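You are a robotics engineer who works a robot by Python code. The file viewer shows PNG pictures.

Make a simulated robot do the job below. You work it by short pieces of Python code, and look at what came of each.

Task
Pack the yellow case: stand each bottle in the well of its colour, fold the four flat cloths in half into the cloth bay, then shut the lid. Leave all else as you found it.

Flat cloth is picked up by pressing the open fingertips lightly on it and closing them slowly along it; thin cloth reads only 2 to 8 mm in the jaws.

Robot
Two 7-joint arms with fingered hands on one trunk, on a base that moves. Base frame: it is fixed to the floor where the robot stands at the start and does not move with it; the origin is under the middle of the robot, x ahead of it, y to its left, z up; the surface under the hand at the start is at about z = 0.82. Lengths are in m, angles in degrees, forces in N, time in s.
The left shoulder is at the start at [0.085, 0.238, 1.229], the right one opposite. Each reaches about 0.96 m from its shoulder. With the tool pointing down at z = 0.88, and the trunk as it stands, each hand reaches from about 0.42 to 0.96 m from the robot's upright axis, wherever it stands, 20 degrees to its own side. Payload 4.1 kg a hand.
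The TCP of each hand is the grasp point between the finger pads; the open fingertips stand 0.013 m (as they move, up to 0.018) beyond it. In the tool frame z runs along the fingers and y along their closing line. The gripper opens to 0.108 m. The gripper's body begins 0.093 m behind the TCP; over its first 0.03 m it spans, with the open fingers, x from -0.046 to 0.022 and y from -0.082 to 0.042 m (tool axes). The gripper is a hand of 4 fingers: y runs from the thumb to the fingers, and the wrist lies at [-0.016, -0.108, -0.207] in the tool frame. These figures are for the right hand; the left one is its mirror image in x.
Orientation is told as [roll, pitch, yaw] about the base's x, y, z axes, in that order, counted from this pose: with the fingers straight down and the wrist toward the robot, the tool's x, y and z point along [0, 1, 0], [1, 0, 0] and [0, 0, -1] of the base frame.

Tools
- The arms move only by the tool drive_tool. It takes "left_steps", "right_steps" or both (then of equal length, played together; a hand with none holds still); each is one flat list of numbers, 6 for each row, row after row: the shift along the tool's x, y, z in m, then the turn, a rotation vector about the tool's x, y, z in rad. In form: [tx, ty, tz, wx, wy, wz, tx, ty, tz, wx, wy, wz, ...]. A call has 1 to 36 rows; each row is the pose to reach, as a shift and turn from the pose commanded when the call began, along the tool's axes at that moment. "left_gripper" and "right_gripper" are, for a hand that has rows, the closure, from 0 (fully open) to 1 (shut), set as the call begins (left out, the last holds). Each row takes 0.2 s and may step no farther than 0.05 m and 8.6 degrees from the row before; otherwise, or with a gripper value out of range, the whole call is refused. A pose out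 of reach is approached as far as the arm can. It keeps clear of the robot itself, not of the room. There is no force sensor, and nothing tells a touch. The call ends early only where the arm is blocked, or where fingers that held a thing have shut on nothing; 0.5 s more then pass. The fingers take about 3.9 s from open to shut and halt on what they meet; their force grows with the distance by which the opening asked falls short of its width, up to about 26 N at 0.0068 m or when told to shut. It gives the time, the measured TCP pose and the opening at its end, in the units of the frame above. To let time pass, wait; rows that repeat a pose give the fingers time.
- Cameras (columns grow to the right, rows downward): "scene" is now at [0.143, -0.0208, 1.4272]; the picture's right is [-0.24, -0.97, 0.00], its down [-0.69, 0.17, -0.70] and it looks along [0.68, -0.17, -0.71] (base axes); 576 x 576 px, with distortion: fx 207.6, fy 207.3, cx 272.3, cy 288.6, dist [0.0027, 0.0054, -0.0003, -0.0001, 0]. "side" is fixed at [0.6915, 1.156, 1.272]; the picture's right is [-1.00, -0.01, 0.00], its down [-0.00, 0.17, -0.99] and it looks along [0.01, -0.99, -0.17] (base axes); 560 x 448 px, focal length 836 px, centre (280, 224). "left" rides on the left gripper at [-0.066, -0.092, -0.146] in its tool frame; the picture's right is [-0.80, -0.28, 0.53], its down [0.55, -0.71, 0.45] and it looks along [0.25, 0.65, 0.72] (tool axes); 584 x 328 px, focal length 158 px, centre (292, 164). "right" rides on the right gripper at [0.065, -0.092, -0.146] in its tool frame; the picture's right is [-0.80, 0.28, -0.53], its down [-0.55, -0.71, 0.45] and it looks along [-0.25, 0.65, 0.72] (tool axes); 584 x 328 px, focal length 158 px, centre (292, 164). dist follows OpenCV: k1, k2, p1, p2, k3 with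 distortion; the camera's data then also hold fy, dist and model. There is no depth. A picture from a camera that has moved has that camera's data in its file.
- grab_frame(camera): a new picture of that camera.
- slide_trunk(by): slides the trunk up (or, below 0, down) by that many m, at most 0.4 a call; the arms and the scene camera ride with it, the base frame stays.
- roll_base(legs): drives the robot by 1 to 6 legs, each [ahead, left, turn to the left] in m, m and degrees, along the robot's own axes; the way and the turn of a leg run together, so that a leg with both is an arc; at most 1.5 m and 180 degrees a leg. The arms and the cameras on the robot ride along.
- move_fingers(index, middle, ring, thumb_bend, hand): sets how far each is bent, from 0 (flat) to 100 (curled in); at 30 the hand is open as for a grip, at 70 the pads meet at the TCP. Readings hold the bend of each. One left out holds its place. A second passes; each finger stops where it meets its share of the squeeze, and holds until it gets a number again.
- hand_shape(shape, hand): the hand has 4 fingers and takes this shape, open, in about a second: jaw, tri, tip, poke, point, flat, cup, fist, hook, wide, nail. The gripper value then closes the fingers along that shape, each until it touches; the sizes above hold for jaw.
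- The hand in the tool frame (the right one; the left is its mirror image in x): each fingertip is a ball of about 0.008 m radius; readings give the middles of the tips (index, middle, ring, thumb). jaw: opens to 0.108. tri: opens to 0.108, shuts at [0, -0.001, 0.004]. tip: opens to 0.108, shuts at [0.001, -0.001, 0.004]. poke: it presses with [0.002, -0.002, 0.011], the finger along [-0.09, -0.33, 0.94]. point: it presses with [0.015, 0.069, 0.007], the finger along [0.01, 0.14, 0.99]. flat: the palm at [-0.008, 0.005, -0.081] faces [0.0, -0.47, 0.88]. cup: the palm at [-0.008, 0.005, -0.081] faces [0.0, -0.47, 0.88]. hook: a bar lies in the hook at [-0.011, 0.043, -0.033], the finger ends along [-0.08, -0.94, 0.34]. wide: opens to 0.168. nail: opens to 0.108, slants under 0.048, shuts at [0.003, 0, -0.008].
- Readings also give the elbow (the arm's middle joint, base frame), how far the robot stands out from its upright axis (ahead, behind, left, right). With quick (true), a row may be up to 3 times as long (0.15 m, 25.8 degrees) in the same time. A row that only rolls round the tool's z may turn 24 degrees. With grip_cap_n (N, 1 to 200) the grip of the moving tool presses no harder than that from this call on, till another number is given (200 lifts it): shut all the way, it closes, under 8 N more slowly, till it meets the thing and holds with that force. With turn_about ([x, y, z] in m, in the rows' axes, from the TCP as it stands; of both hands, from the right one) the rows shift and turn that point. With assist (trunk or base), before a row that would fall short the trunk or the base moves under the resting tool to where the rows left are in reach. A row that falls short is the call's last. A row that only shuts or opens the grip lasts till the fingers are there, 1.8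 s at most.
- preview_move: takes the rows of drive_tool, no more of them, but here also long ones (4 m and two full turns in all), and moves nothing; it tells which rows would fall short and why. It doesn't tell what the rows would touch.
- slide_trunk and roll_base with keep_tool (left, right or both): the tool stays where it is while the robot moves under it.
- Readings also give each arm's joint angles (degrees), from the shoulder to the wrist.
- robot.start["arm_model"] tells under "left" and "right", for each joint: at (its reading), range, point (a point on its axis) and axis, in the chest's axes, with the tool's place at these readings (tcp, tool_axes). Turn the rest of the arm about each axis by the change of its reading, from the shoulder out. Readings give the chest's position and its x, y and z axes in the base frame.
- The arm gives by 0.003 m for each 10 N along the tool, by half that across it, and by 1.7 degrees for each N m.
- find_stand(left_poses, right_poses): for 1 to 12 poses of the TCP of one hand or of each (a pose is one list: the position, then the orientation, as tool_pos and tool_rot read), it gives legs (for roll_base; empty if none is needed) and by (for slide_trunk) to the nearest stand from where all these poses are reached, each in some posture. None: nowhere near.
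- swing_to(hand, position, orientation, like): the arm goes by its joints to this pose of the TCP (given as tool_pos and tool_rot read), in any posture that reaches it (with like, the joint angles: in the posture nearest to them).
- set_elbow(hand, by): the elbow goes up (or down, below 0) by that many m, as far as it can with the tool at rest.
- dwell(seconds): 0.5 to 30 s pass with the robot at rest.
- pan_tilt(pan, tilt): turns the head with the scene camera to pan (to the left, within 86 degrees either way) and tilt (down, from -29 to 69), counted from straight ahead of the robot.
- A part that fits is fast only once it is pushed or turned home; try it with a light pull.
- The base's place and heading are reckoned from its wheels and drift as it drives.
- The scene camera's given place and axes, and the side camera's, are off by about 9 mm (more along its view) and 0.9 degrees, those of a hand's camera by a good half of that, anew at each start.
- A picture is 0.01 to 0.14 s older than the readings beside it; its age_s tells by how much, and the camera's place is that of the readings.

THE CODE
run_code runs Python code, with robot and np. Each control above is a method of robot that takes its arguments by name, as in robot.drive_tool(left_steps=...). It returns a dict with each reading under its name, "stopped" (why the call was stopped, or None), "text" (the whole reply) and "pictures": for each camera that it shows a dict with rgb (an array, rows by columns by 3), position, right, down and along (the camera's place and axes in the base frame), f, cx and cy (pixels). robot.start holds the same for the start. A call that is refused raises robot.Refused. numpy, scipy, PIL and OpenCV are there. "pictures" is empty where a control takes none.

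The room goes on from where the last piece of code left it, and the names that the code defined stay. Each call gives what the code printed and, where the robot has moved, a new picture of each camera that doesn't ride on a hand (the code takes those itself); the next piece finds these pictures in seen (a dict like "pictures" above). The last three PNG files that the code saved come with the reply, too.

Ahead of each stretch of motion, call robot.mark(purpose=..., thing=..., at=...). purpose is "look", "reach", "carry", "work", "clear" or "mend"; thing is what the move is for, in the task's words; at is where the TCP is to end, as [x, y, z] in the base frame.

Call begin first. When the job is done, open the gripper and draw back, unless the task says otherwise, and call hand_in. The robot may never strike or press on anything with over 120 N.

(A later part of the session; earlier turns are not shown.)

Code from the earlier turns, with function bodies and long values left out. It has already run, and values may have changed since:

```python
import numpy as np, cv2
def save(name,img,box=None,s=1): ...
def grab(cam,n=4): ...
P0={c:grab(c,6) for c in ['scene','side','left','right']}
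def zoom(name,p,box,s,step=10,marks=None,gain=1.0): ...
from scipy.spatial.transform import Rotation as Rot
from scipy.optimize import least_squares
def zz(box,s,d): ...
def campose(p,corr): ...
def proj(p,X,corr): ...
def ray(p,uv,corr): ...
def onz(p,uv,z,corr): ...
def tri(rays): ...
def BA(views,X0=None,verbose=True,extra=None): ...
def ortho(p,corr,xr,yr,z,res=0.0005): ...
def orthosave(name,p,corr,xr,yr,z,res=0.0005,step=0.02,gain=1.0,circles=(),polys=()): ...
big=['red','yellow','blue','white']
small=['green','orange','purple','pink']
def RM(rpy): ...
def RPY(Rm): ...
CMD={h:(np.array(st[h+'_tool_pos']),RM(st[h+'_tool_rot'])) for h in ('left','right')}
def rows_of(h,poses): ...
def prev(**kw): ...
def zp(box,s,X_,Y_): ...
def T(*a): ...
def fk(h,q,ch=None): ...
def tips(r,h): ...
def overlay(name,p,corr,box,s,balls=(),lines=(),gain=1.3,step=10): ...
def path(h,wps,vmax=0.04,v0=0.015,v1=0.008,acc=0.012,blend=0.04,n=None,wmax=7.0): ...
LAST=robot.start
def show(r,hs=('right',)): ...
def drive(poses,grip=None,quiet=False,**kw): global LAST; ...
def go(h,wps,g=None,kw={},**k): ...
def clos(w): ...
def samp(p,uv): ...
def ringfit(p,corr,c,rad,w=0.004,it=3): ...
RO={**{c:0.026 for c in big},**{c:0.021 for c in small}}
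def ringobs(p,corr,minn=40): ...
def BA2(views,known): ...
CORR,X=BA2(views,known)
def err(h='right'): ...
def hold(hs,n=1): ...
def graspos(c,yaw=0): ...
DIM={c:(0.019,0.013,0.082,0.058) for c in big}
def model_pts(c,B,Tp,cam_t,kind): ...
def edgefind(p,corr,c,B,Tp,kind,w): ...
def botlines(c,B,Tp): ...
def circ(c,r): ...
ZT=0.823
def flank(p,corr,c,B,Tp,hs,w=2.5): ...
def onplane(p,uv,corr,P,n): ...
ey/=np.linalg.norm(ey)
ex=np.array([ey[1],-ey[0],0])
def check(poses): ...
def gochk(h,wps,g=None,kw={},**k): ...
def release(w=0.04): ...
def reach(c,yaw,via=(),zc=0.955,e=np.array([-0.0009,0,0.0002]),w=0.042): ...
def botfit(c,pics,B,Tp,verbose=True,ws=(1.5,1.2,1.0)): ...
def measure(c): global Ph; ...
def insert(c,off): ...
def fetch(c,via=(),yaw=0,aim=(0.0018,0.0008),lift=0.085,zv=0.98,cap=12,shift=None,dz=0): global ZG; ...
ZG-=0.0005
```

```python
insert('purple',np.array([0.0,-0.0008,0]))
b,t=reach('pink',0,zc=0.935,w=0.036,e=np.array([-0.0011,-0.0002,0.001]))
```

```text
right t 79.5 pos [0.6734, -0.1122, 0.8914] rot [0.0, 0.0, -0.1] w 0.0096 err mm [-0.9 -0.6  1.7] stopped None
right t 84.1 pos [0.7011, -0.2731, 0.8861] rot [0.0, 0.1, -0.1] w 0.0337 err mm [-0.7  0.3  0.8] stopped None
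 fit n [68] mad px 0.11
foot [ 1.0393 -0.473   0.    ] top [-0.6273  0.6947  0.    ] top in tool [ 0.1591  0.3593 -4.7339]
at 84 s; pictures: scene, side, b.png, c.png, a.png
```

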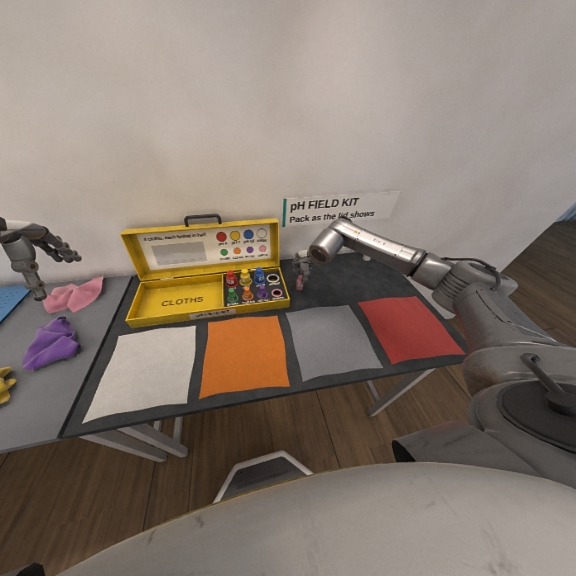

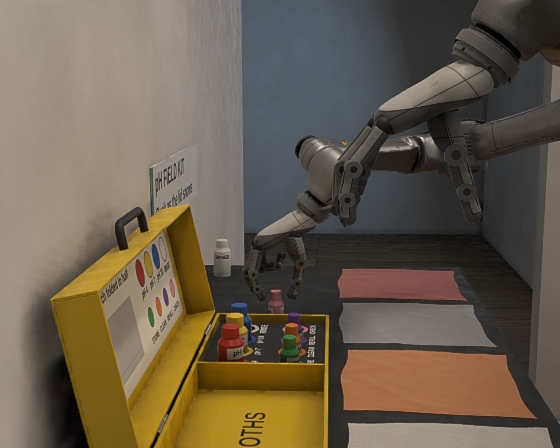

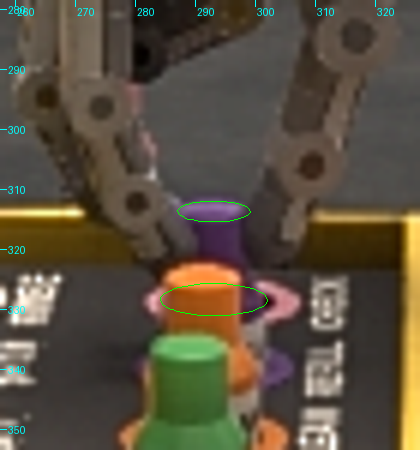

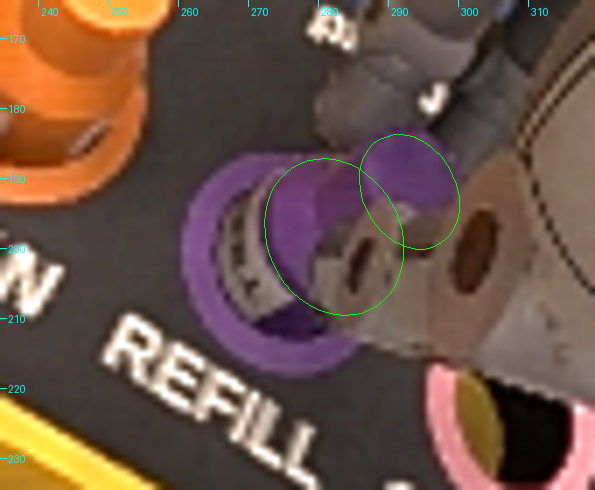

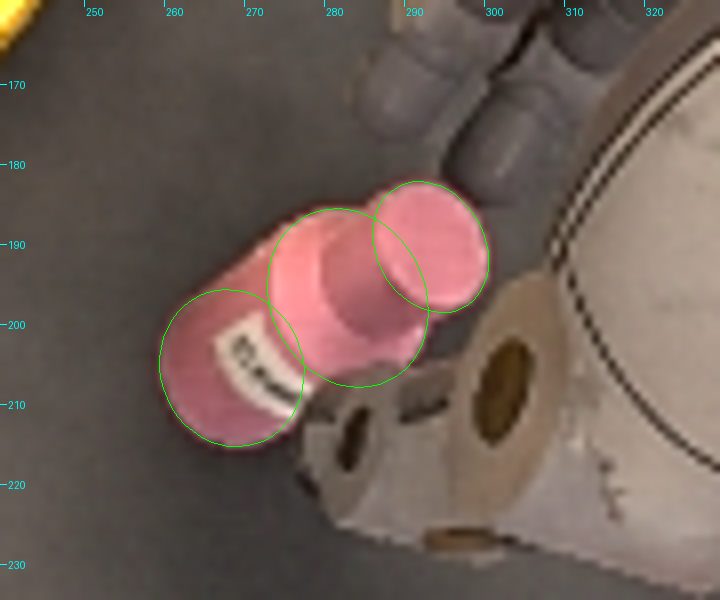

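```python
off=fetch('pink',aim=(0.0018,0.0007),lift=0.068,zv=0.955,cap=10,dz=0.0003)
```

```text
right t 86.0 pos [0.701, -0.2732, 0.8864] rot [0.0, 0.1, -0.1] w 0.0074 err mm [-0.8  0.2  1.1] stopped None
[[0.0094, 0.0111, 0.0041], [-0.0089, 0.0122, 0.006], [-0.0277, -0.0061, -0.0658], [-0.0003, -0.0154, 0.0037]]
right t 88.7 pos [0.6701, -0.1683, 0.9231] rot [0.0, 0.1, -0.1] w 0.0083 err mm [-1.1  0.   1.4] stopped None
[[0.0093, 0.0107, 0.0044], [-0.0083, 0.0111, 0.0048], [-0.0264, -0.0029, -0.0708], [0.0004, -0.0157, 0.0042]]
 fit n [63] mad px 0.11
  ring blue [0.21 0.47 0.  ] 25.72 24 0.16
  ring white [ 0.36 -0.27  0.  ] 26.61 36 0.19
  ring purple [0.47 0.53 0.  ] 20.91 29 0.14
foot-well [-0.5803  0.8842] top-well [-1.1274  1.1414 74.5034] tcp-well [ 0.3566  0.5509 70.2034]
  side [-1.    0.02] [0.7 0.6 0.6 0.6 0.6 0.7 0.6 0.7 0.8 0.7 0.7 0.6] hand cam gives 0.6
  left [-0.92 -0.39] [1.1 0.7 0.6 0.2] hand cam gives 0.2
OFF mm [-0.7652  0.8768]
at 89 s; pictures: scene, side, a.png, b.png
```

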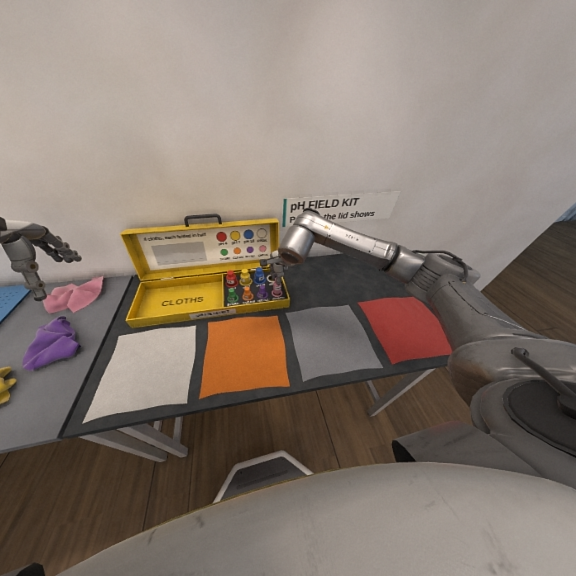

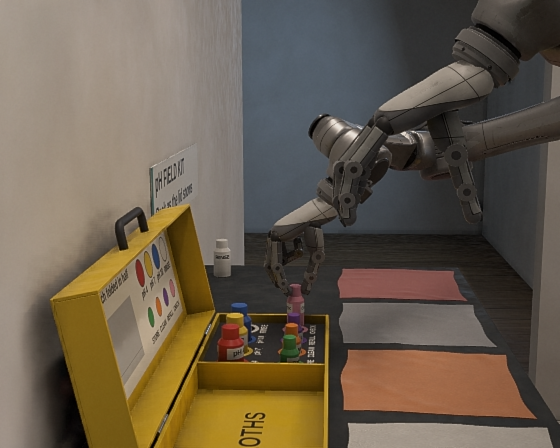

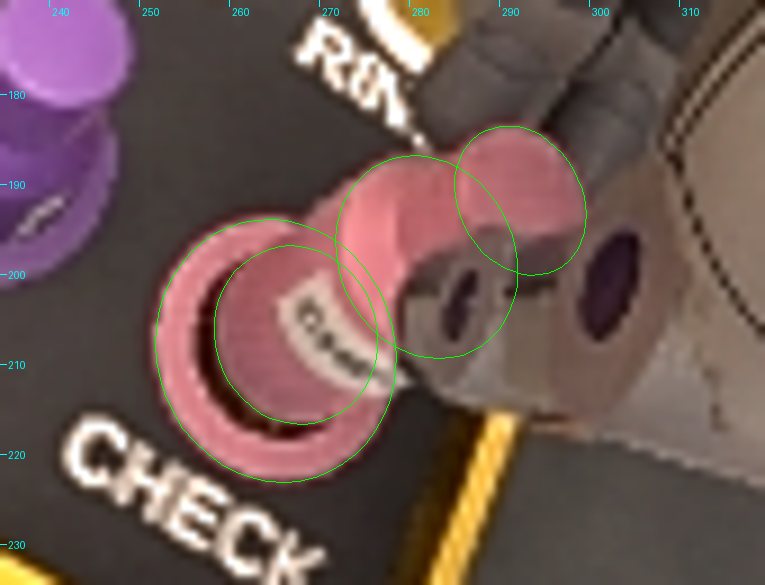

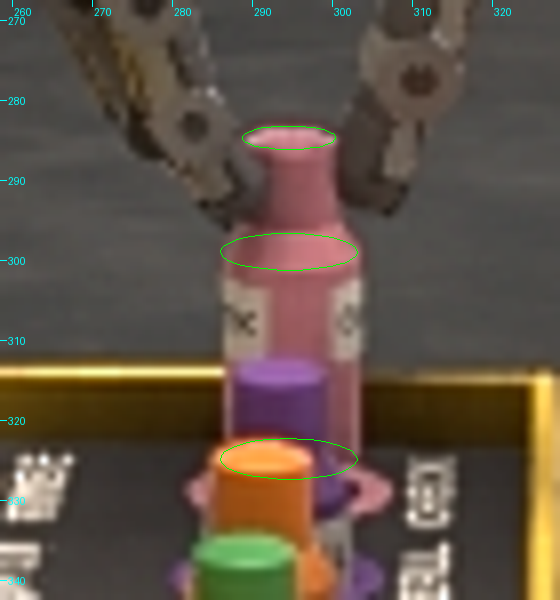

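```python
insert('pink',off)
p=CMD['right'][0]
r=gochk('right',[([p[0],p[1],0.95],[0,0,0]),([0.70,-0.24,0.975],[0,0,-10])],g=clos(0.042),blend=0.03,v1=0.015)
Pbefore={k:grab(k,4) for k in ['scene','side','left','right']}
def roll(legs,**kw):
    global LAST
    e={h:np.array(LAST[h+'_tool_pos'])-CMD[h][0] for h in CMD};b0=np.array(LAST['robot x, y, heading'])
    r=robot.roll_base(legs=legs,**kw);LAST=r;b1=np.array(r['robot x, y, heading'])
    Rz=Rot.from_euler('z',b1[2]-b0[2],degrees=True).as_matrix()
    for h in CMD:
        p,Q=CMD[h];CMD[h]=(Rz@(p-np.r_[b0[:2],0])+np.r_[b1[:2],0],Rz@Q)
    print('base',b1,r['stopped']);show(r,('left','right'));return r
robot.mark(purpose='reach',thing='white bottle',at=[0.823,-0.657,0.90])
r=roll([[-0.005,-0.30,0]])
print(r['text'])
```

```text
right t 90.2 pos [0.6712, -0.169, 0.8909] rot [0.0, 0.0, -0.1] w 0.0085 err mm [-0.8  0.2  1.8] stopped None
right t 93.4 pos [0.6989, -0.2403, 0.9758] rot [0.3, 0.2, -9.9] w 0.0391 err mm [-1.1 -0.3  0.8] stopped None
base [-0.0099 -0.3046 -0.4   ] None
left t 95.6 pos [0.5592, 0.0354, 1.1311] rot [-0.1, 0.2, -0.4] w 0.1076 err mm [-0.5  4.  -0.6] stopped None
right t 95.6 pos [0.6899, -0.5483, 0.9763] rot [0.1, 0.1, -10.2] w 0.0391 err mm [-1.   3.6  1.3] stopped None
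time_s: 95.6
left_tool_pos: [0.5592, 0.0354, 1.1311]
left_tool_rot: [-0.1, 0.2, -0.4]
left_gripper_width: 0.1076
left_shape: jaw
left_bend: [30.0, 30.0, 30.0, 30.0]
left_fingertips: [[-0.0097, 0.0613, 0.0039], [0.0101, 0.0613, 0.0043], [0.0277, 0.0616, 0.0001], [0.0071, -0.0608, 0.002]]
left_joint angles: [41.6, 78.0, -20.7, 133.4, 66.9, -88.6, 58.3]
left_elbow: [0.234, 0.282, 1.205]
right_tool_pos: [0.6899, -0.5483, 0.9763]
right_tool_rot: [0.1, 0.1, -10.2]
right_gripper_width: 0.0391
right_shape: tri
right_bend: [54.0, 55.0, 95.0, 56.0]
right_fingertips: [[0.0095, 0.0282, 0.0037], [-0.0092, 0.0279, 0.0052], [-0.0272, -0.0077, -0.0599], [-0.002, -0.0289, 0.0033]]
right_joint angles: [57.2, 55.0, -43.9, 94.0, -132.3, 79.7, -126.3]
right_elbow: [0.356, -0.797, 1.153]
trunk travel left (down, up): [-0.731, 0.209]
robot x, y, heading: [-0.0099, -0.3046, -0.4]
stands out: [0.76, 0.29, 0.67, 0.57]
chest position: [-0.0025, -0.3027, 1.2245]
chest axes: [[1.0, -0.0066, -0.0039], [0.0066, 1.0, -0.0023], [0.0039, 0.0023, 1.0]]
head pan, tilt: [-13.7, 45.3]
at 96 s; pictures: scene, side, b.png, c.png
```

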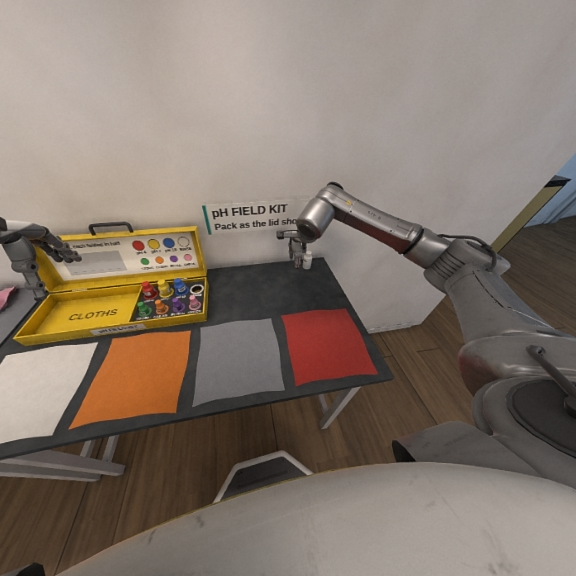

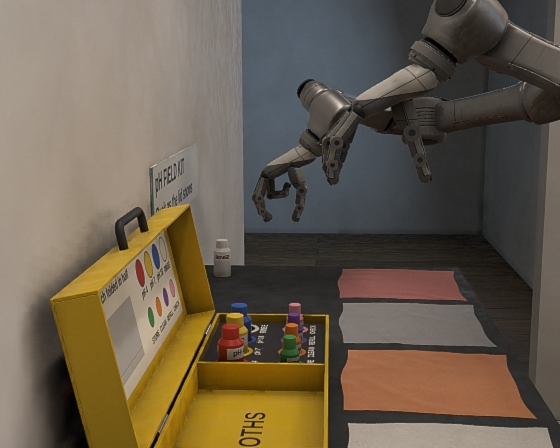

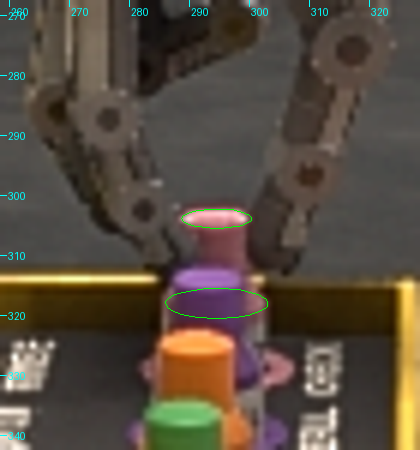

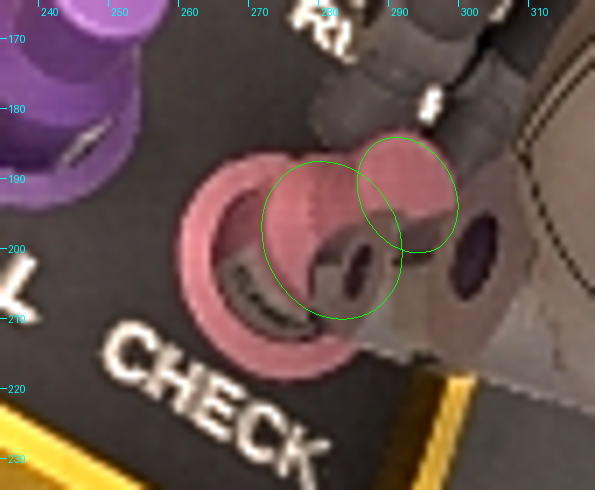

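```python
P2={k:grab(k,4) for k in ['scene','side','left','right']}
print(P2['right']['position'],P2['left']['position'],P2['scene']['position'], Pbefore['scene']['position'])
print(np.array(LAST['right_tool_pos'])+RM(LAST['right_tool_rot'])@[0.0658,-0.092,-0.146])
for c in big+small:
    f=ringfit(P2['left'],CORR['left'],X['w_'+c],RO[c])
    if f: print(c,np.round((f[0]-X['w_'+c])*1000,2),round(f[1]*1000,2),f[2],round(f[3]*1000,2))
Tp=X['c_white'];B=Tp-[0,0,0.082]
mk=lambda k:[proj(P2[k],v,CORR[k])[0] for n,v in X.items() if n[0] in 'tkd' or n=='c_white']
zoom('a.png',P2['right'],(0,0,584,328),2.4,20,mk('right'),gain=1.5)
zoom('b.png',P2['left'],(0,0,584,328),2.4,20,mk('left'),gain=1.2)
zoom('c.png',P2['scene'],(60,220,400,440),4,20,mk('scene'),gain=1.2)
```

```text
[ 0.611  -0.4678  1.122 ] [ 0.4675 -0.0295  1.2781] [ 0.1357 -0.3244  1.4279] [ 0.1432 -0.0207  1.4278]
[ 0.6112 -0.4675  1.1226]
white [-3.01 -3.12  0.  ] 26.41 61 0.32
pink [-2.5  -2.71  0.  ] 21.22 51 0.46
at 96 s; pictures: a.png, b.png, c.png
```

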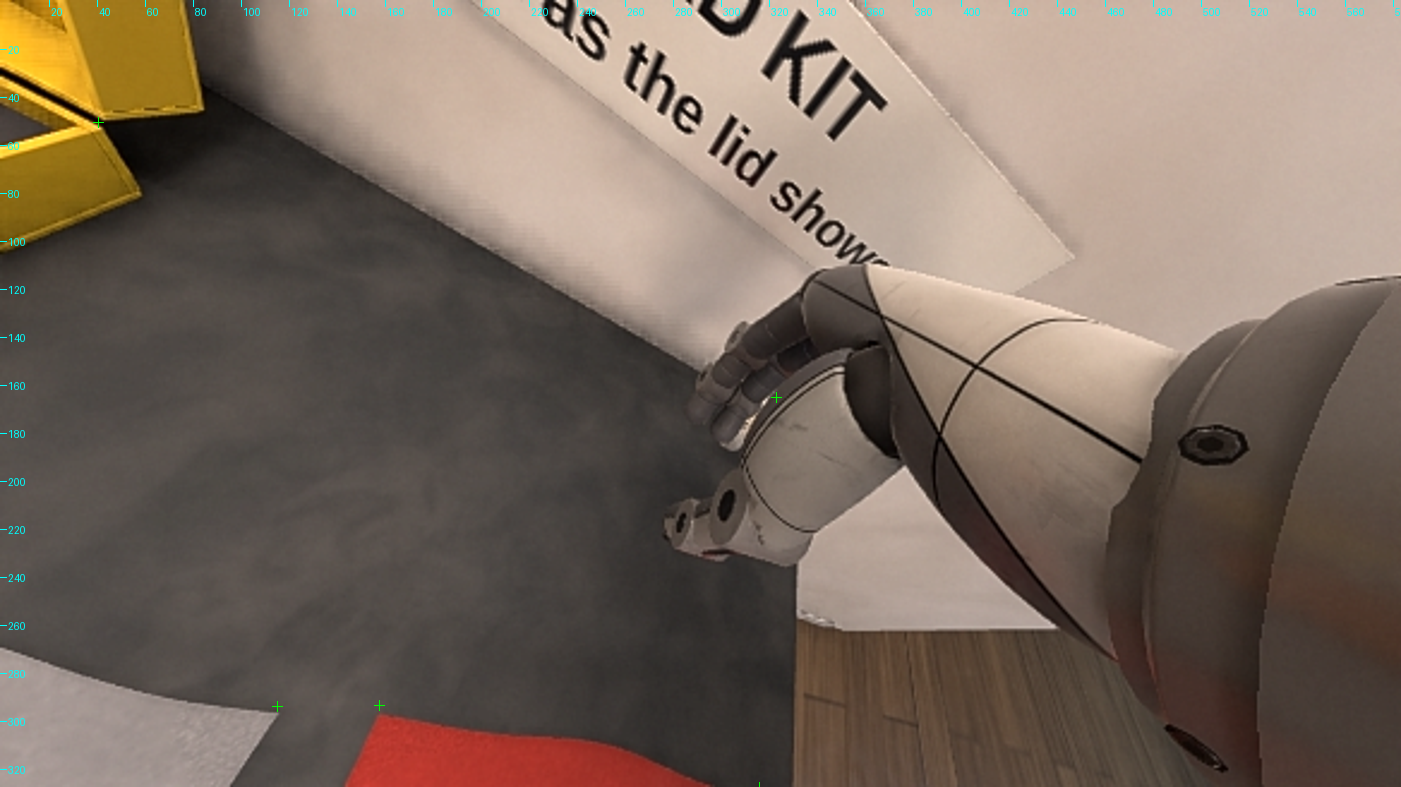

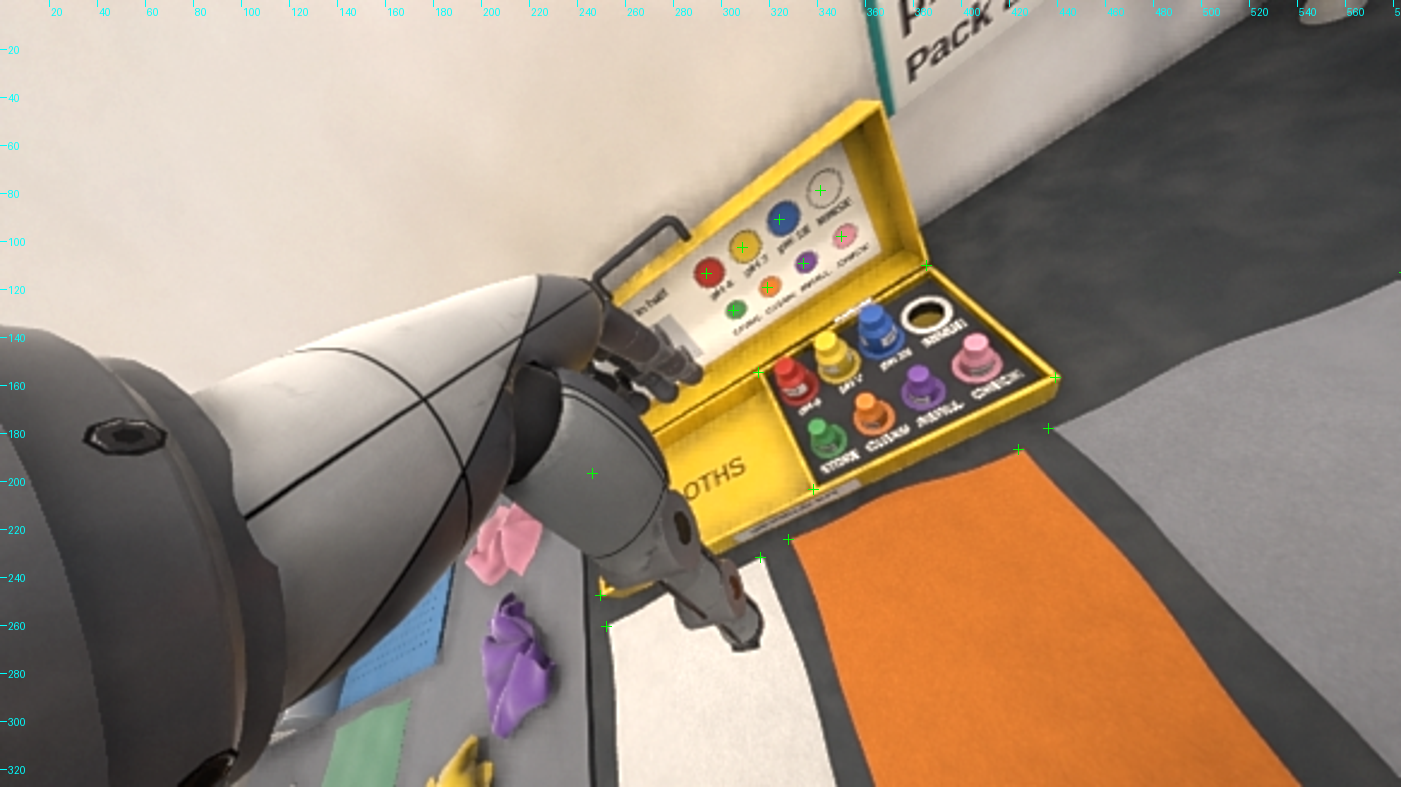

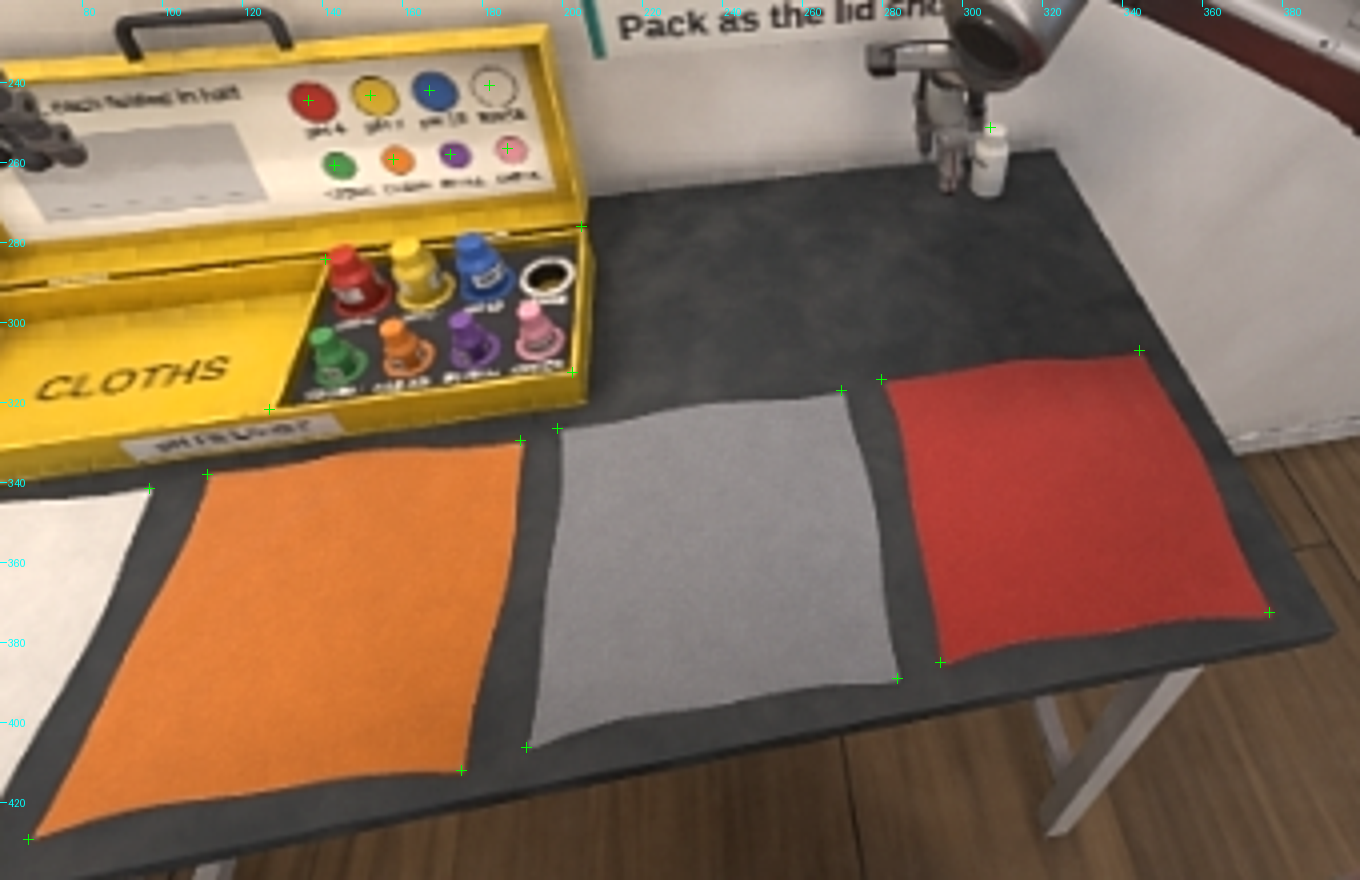

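```python
XW={k:v.copy() for k,v in X.items()}; EXW,EYW=ex.copy(),ey.copy()
SIDE0=dict(P0['side'])
up_l=XW['d_red']-XW['d_green'];up_l-=ey*(up_l@ey);up_l/=np.linalg.norm(up_l)
DR=np.zeros(4)
def W2R(P,d=None):
    d=DR if d is None else d
    return np.asarray(P)@Rot.from_euler('z',d[2]).as_matrix().T+np.array([d[0],d[1],d[3]])
def patchobs(ref,cr,cur,cc,P,a,b,half=0.022,srch=0.014,res=0.001):
    def pat(p,corr,h,tf):
        s=np.arange(-h,h+1e-9,res);G=P+s[:,None,None]*a+s[None,:,None]*b
        uv=proj(p,tf(G.reshape(-1,3)),corr);H,W=p['rgb'].shape[:2]
        if uv.min()<0 or uv[:,0].max()>W-1 or uv[:,1].max()>H-1: return None
        return samp(p,uv).reshape(len(s),len(s),3).astype(np.float32)
    T_=pat(ref,cr,half,lambda g:g);I_=pat(cur,cc,half+srch,W2R)
    if T_ is None or I_ is None: return None
    m=cv2.matchTemplate(I_,T_,cv2.TM_CCOEFF_NORMED);i,j=np.unravel_index(m.argmax(),m.shape)
    if m.max()<0.85 or i in(0,m.shape[0]-1) or j in(0,m.shape[1]-1): return None
    sub=lambda l,c,r:0.5*(l-r)/(l-2*c+r)
    di=(i+sub(*m[i-1:i+2,j]))*res-srch;dj=(j+sub(*m[i,j-1:j+2]))*res-srch
    return proj(cur,W2R(P+di*a+dj*b),cc)[0]
def localize(PP,cams=('scene','left','right'),skip=()):
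    global DR,X,ex,ey
    O=[]
    for k in cams:
        for n,P in XW.items():
            if n[:3] in skip: continue
            if n[0]=='t': ref=(P0['scene'],CORR['scene']);ab=(EXW,EYW)
            elif n[0]=='d': ref=(P0['scene'],CORR['scene']);ab=(up_l,EYW)
            else: continue
            uv=patchobs(*ref,PP[k],CORR[k],P,*ab)
            if uv is not None: O.append((k,n,uv))
    f=lambda d:np.concatenate([proj(PP[k],W2R(XW[n],d),CORR[k])[0]-uv for k,n,uv in O]+[[d[3]/0.001]])
    s=least_squares(f,DR,loss='cauchy',f_scale=0.4,x_scale=0.001);DR=s.x
    print('n',{k:sum(o[0]==k for o in O) for k in cams},'drift mm/deg',DR[[0,1,3]]*1000,np.degrees(DR[2]).round(3),'mad',np.median(np.abs(s.fun)).round(2))
    X={k:W2R(v) for k,v in XW.items()};Rz=Rot.from_euler('z',DR[2]).as_matrix();ex,ey=Rz@EXW,Rz@EYW
_grab=grab
def grab(cam,n=4):
    p=_grab(cam,n)
    if cam=='side':
        Rz=Rot.from_euler('z',DR[2]).as_matrix();p['position']=W2R(SIDE0['position'])
        for a in ('right','down','along'): p[a]=Rz@SIDE0[a]
    return p
localize(P2);localize(P2)
for k in ('c_white','w_white','t_rFL','t_gFR'): print(k,X[k],(X[k]-XW[k])*1000)
print(P2['side']['position'])
for c in ('white','pink'):
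    f=ringfit(P2['left'],CORR['left'],X['w_'+c],RO[c]);print(c,(f[0]-X['w_'+c])*1000)
print(onz(P2['scene'],zp((60,220),4,994,130),0.9049,CORR['scene']))
for yaw in (-15,-22):
    g=graspos('white',yaw);w=X['w_white']
    for y2 in (10,20):
        print(yaw,y2,prev(right=[(g+[0,0,0.05],[0,0,yaw]),(g,[0,0,yaw]),(g+[-0.01,0,0.06],[0,0,yaw]),([0.74,-0.3,0.98],[0,0,y2/2]),(w+[0,0,0.125],[0,0,y2]),(w+[0,0,0.05],[0,0,y2])]).split('\n')[0])
```

```text
n {'scene': 22, 'left': 13, 'right': 0} drift mm/deg [-1.0728 -0.7372 -0.4229] -0.188 mad 0.08
n {'scene': 22, 'left': 13, 'right': 0} drift mm/deg [-1.064  -0.7823 -0.4334] -0.185 mad 0.08
c_white [ 0.8205 -0.6603  0.9045] [-3.1904 -3.44   -0.4334]
w_white [ 0.7535 -0.177   0.8523] [-1.6292 -3.221  -0.4334]
t_rFL [ 0.5734 -0.4718  0.824 ] [-2.5825 -2.6407 -0.4334]
t_gFR [ 0.5698 -0.4327  0.824 ] [-2.4562 -2.6289 -0.4334]
[0.6915 1.156  1.272 ]
white [-1.0958 -0.0503  0.    ]
pink [-0.6862  0.0832  0.    ]
[ 0.8188 -0.6593  0.9049]
-15 10 every row is in reach
-15 20 every row is in reach
-22 10 every row is in reach
-22 20 every row is in reach
at 96 s; pictures: scene, side
```

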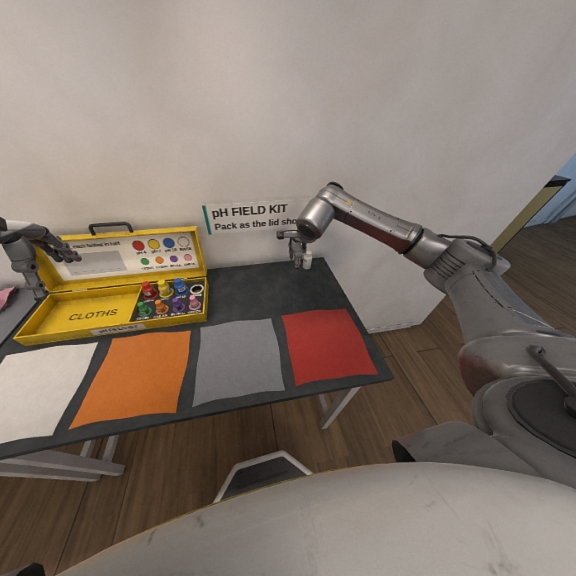

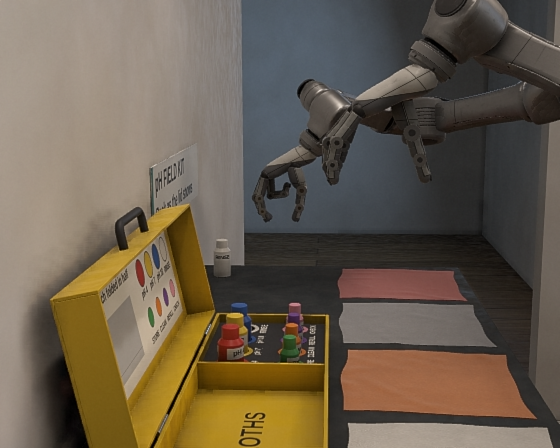

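```python
def resync(hs=('left','right'),e=(-0.0008,0,0.0006)):
    for h in hs: CMD[h]=(np.array(LAST[h+'_tool_pos'])-np.array(e),RM(LAST[h+'_tool_rot']))
resync()
c='white';yaw=-28;g=graspos(c,yaw)-np.array([-0.0006,0,0.0008])
robot.mark(purpose='reach',thing='white bottle',at=list(map(float,g)))
r=gochk('right',[([g[0]-0.003,g[1]+0.002,0.95],[0,0,yaw]),(g,[0,0,yaw],0.015)],g=clos(0.04),v1=0.006,blend=0.025)
Pa={k:grab(k,3) for k in ['side','right']}
Tp=X['c_'+c];B=Tp-[0,0,DIM[c][2]]
b,t=botfit(c,{'right':Pa['right']},B+0.001,Tp,ws=(2.5,1.5,1));Q=RM(r['right_tool_rot'])
print('foot',(b-B)*1000,'top',(t-Tp)*1000,'top in tool',Q.T@(t-np.array(r['right_tool_pos']))*1000)
overlay('a.png',Pa['right'],CORR['right'],(240,160,330,235),8,lines=botlines(c,b,t),gain=1.5)
zoom('b.png',Pa['side'],(180,200,280,290),8,gain=1.5)
print(r['chest axes'],r['right_joint angles'])
```

```text
right t 97.8 pos [0.8194, -0.6615, 0.8986] rot [0.2, 0.2, -27.8] w 0.0388 err mm [-0.7 -1.7 -0.6] stopped None
 fit n [71] mad px 0.11
foot [ 1.4768 -1.8021  1.    ] top [ 0.9653 -0.3867  0.    ] top in tool [ 1.6931  1.4749 -5.8908]
[[1.0, -0.0066, -0.0043], [0.0066, 1.0, -0.0004], [0.0043, 0.0004, 1.0]] [60.9, 44.1, -44.3, 52.8, -138.6, 65.4, -132.9]
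at 98 s; pictures: scene, side, a.png, b.png
```

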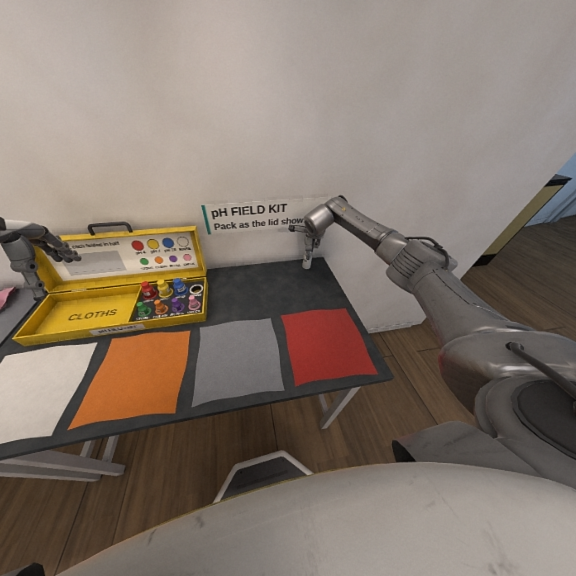

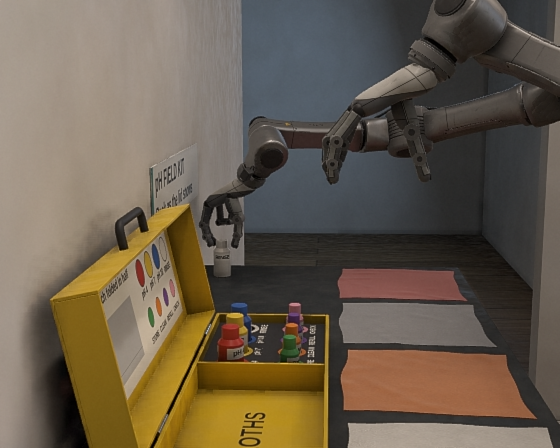

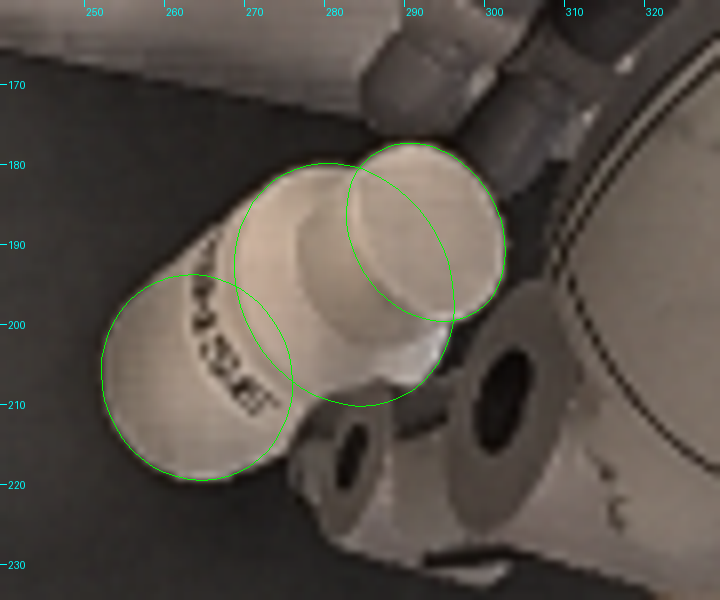

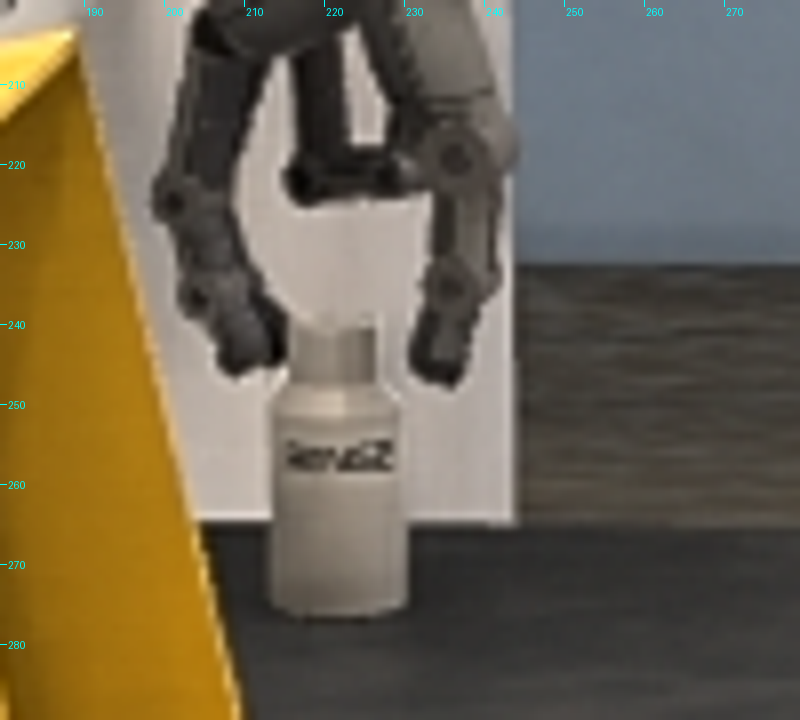

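```python
off=fetch('white',via=[([0.73,-0.3,0.982],[0,0,2])],yaw=12,aim=(0.0016,0.0024),lift=0.06,zv=0.98,cap=12,shift=[0.0014,0.001,-0.0015],dz=0.0004)
```

```text
right t 100.0 pos [0.8213, -0.6606, 0.9005] rot [0.2, 0.2, -27.9] w 0.0182 err mm [-0.3 -1.6 -0.2] stopped None
[[0.0089, 0.0163, 0.0035], [-0.0096, 0.0172, 0.0039], [-0.0269, -0.0057, -0.0687], [0.0001, -0.0186, 0.0029]]
right t 104.5 pos [0.7539, -0.1758, 0.9372] rot [0.1, -0.1, 12.0] w 0.0178 err mm [-1.2 -1.2  1.3] stopped None
[[0.0102, 0.0166, 0.004], [-0.0095, 0.0166, 0.0039], [-0.0268, -0.0052, -0.0715], [0.0001, -0.0186, 0.0029]]
 fit n [68] mad px 0.16
  ring purple [0.57 1.43 0.  ] 21.11 53 0.12
  ring pink [0.54 1.31 0.  ] 21.11 64 0.32
foot-well [1.3739 0.9995] top-well [-0.558  -0.4054 88.9881] tcp-well [-0.1829 -0.1973 84.8881]
  side [-1.   -0.05] [-1.3 -1.4 -0.8 -0.6 -0.6 -0.6 -0.5 -0.5] hand cam gives -1.4
  left [-0.47 -0.88] [-2.5 -2.1 -1.7 -1.3 -1.1 -0.9 -0.8 -0.7 -0.8 -0.5 -0.3] hand cam gives -1.5
OFF mm [0.7283 1.0076]
at 104 s; pictures: scene, side, a.png, b.png
```

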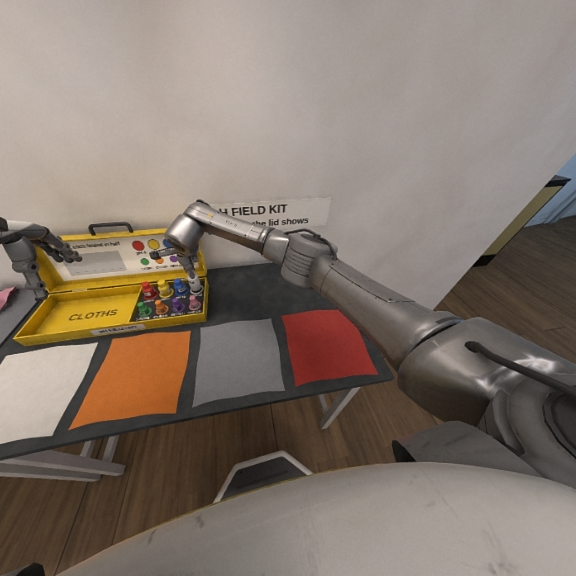

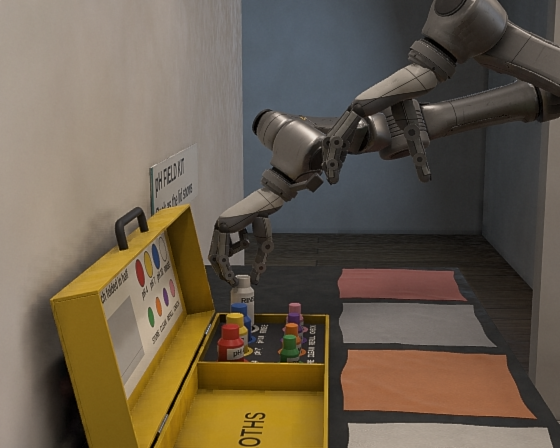

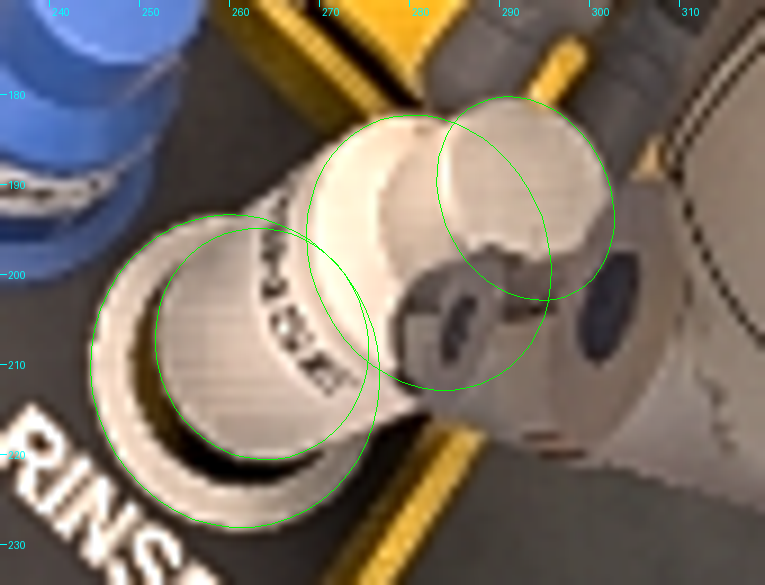

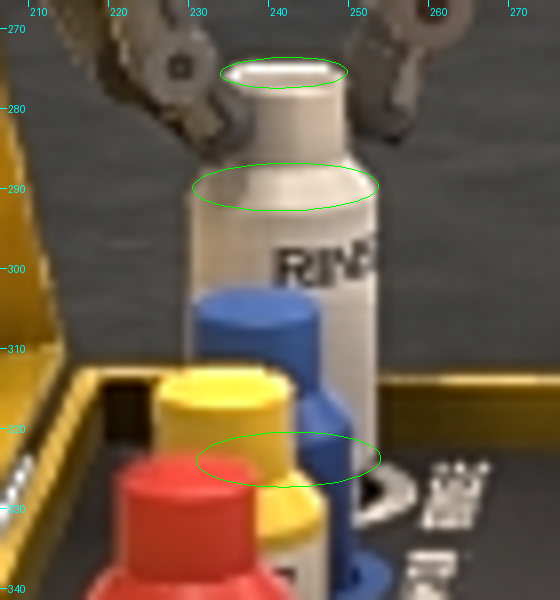

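```python
insert('white',np.array([0.0012,0.001,0]))
def cloth(n):
    C={k:X['t_'+n+k] for k in ('FL','FR','NL','NR')};c=np.mean(list(C.values()),0)
    L=(C['FL']+C['NL'])/2;R_=(C['FR']+C['NR'])/2;v=L-R_;v[2]=0;v/=np.linalg.norm(v);u=np.array([v[1],-v[0],0])
    return c,u,v,np.degrees(np.arctan2(u[1],u[0]))
c,u,v,yaw=cloth('r');print(c,u,v,yaw)
HS=0.093
for hs in (0.085,0.093):
  pl=c+v*hs;pr=c-v*hs
  print(prev(left=[([0.50,-0.25,1.05],[0,0,0]),([pl[0],pl[1],0.9],[0,0,yaw]),([pl[0],pl[1],0.834],[0,0,yaw]),([pl[0],pl[1],1.0],[0,0,yaw])],
     right=[([0.6,-0.5,1.0],[0,0,0]),([pr[0],pr[1],0.9],[0,0,yaw]),([pr[0],pr[1],0.834],[0,0,yaw]),([pr[0],pr[1],1.0],[0,0,yaw])]))
```

```text
right t 106.0 pos [0.7529, -0.1761, 0.9053] rot [0.1, -0.1, 12.0] w 0.0181 err mm [-1.  -0.5  1.9] stopped None
[ 0.436  -0.5821  0.8241] [ 0.9955 -0.0951  0.    ] [0.0951 0.9955 0.    ] -5.45968612019168
every row is in reach
left fingertips at the last pose, as now bent (base frame): [[0.502, -0.514, 0.997], [0.503, -0.496, 0.997], [0.506, -0.478, 1.001], [0.382, -0.487, 0.999]]
right fingertips at the last pose, as now bent (base frame): [[0.456, -0.661, 0.996], [0.454, -0.68, 0.996], [0.417, -0.695, 1.059], [0.398, -0.668, 0.997]]
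every row is in reach
left fingertips at the last pose, as now bent (base frame): [[0.502, -0.506, 0.997], [0.504, -0.488, 0.997], [0.507, -0.47, 1.001], [0.382, -0.479, 0.999]]
right fingertips at the last pose, as now bent (base frame): [[0.455, -0.669, 0.996], [0.453, -0.688, 0.996], [0.417, -0.703, 1.059], [0.397, -0.676, 0.997]]
at 108 s; pictures: scene, side, b.png, c.png
```

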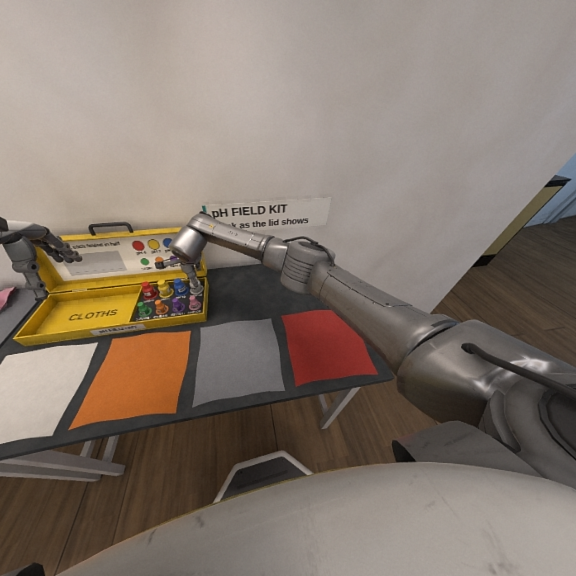

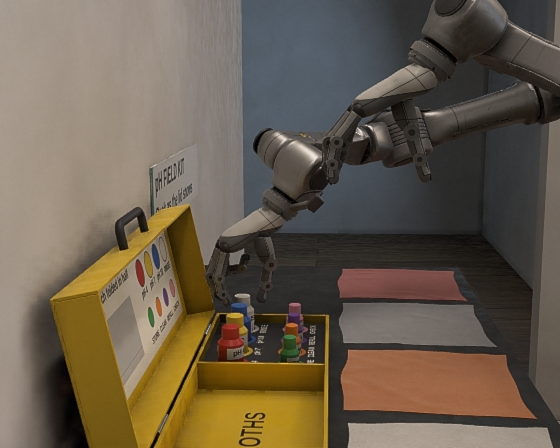

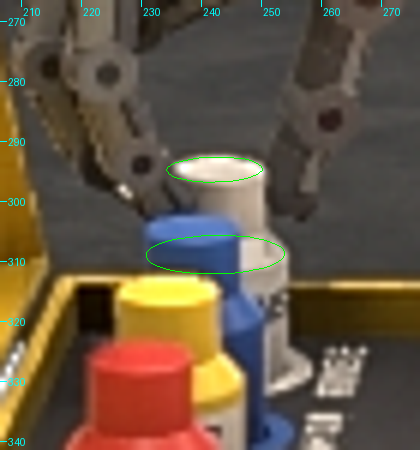

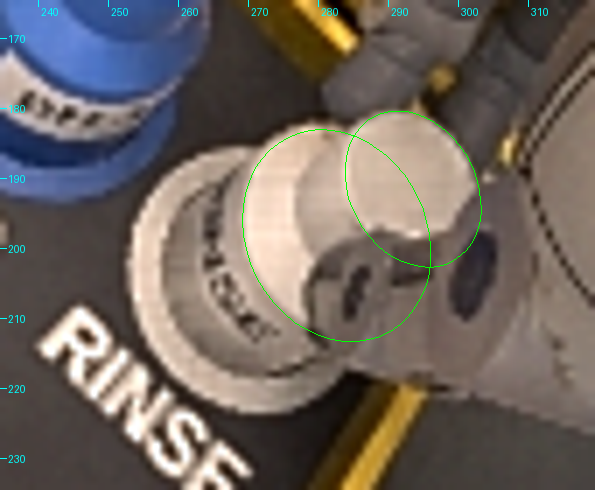

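```python
def both(wl,wr,lagl=0,lagr=0,**k):
    nl=len(path('left',wl,**k))+lagl;nr=len(path('right',wr,**k))+lagr;N=max(nl,nr)
    assert N<=36,N
    return {'left':[CMD['left']]*lagl+path('left',wl,n=N-lagl,**k),'right':[CMD['right']]*lagr+path('right',wr,n=N-lagr,**k)}
def mindist(P): return min(np.linalg.norm(a[0]-b[0]) for a,b in zip(P['left'],P['right']))
pl=c+v*HS;pr=c-v*HS;p=CMD['right'][0]
Z=lambda p,z:np.array([p[0],p[1],z])
P=both([([0.50,-0.25,1.04],[0,0,-2]),(Z(pl,0.92),[0,0,yaw]),(Z(pl,0.85),[0,0,yaw],0.02)],
       [(Z(p-[0.004,0,0],0.96),[0,0,12]),([0.62,-0.42,0.98],[0,0,2]),(Z(pr,0.92),[0,0,yaw]),(Z(pr,0.85),[0,0,yaw],0.02)],lagl=5,vmax=0.045,blend=0.04)
print(len(P['left']),[round(a[0][1]-b[0][1],3) for a,b in zip(P['left'],P['right'])])
assert check(P)
robot.mark(purpose='reach',thing='red cloth',at=[float(pr[0]),float(pr[1]),0.834])
r=drive(P,{'left':clos(0.05),'right':clos(0.046)})
print(r['text'])
P3={k:grab(k,3) for k in ['scene','side','left','right']}
save('a.png',np.vstack([P3['left']['rgb'],P3['right']['rgb']]),None,2)
overlay('b.png',P3['side'],CORR['side'],(330,200,490,320),7,[(q,0.008) for h in CMD for q in tips(r,h)],gain=1.6)
```

```text
23 [np.float64(0.211), np.float64(0.212), np.float64(0.235), np.float64(0.269), np.float64(0.302), np.float64(0.316), np.float64(0.319), np.float64(0.312), np.float64(0.303), np.float64(0.293), np.float64(0.282), np.float64(0.27), np.float64(0.259), np.float64(0.249), np.float64(0.24), np.float64(0.23), np.float64(0.219), np.float64(0.204), np.float64(0.192), np.float64(0.187), np.float64(0.185), np.float64(0.185), np.float64(0.185)]
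left t 113.4 pos [0.4429, -0.4919, 0.851] rot [0.0, 0.1, -5.5] w 0.0485 err mm [-1.9 -2.3  1. ] stopped None
right t 113.4 pos [0.4268, -0.6761, 0.8497] rot [0.3, 0.1, -5.3] w 0.043 err mm [-0.3 -1.4 -0.3] stopped None
time_s: 113.4
left_tool_pos: [0.4429, -0.4919, 0.851]
left_tool_rot: [0.0, 0.1, -5.5]
left_gripper_width: 0.0485
left_shape: jaw
left_bend: [52.0, 52.0, 51.0, 52.0]
left_fingertips: [[-0.0096, 0.0322, 0.0032], [0.0105, 0.0321, 0.0039], [0.0265, 0.0339, 0.0004], [0.0025, -0.033, 0.003]]
left_joint angles: [78.7, 6.3, -99.4, 110.3, 35.6, -92.4, 123.3]
left_elbow: [0.447, -0.15, 1.136]
right_tool_pos: [0.4268, -0.6761, 0.8497]
right_tool_rot: [0.3, 0.1, -5.3]
right_gripper_width: 0.043
right_shape: tri
right_bend: [52.0, 53.0, 95.0, 54.0]
right_fingertips: [[0.0105, 0.0305, 0.0049], [-0.0088, 0.0314, 0.0037], [-0.0272, -0.0059, -0.06], [-0.002, -0.0305, 0.0029]]
right_joint angles: [29.3, 90.1, -55.0, 131.1, -146.1, 53.1, -103.0]
right_elbow: [0.152, -0.92, 1.227]
left joints allow a turn about the tool's z of: [140.0, -60.0]
right joints allow a turn about the tool's z of: [320.0, -30.0]
trunk travel left (down, up): [-0.731, 0.209]
robot x, y, heading: [-0.01, -0.3045, -0.4]
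stands out: [0.53, 0.29, 0.31, 0.69]
chest position: [-0.0034, -0.3084, 1.2241]
chest axes: [[1.0, -0.0066, -0.0032], [0.0066, 1.0, 0.0024], [0.0032, -0.0024, 1.0]]
head pan, tilt: [-13.7, 45.3]
at 113 s; pictures: scene, side, a.png, b.png
```

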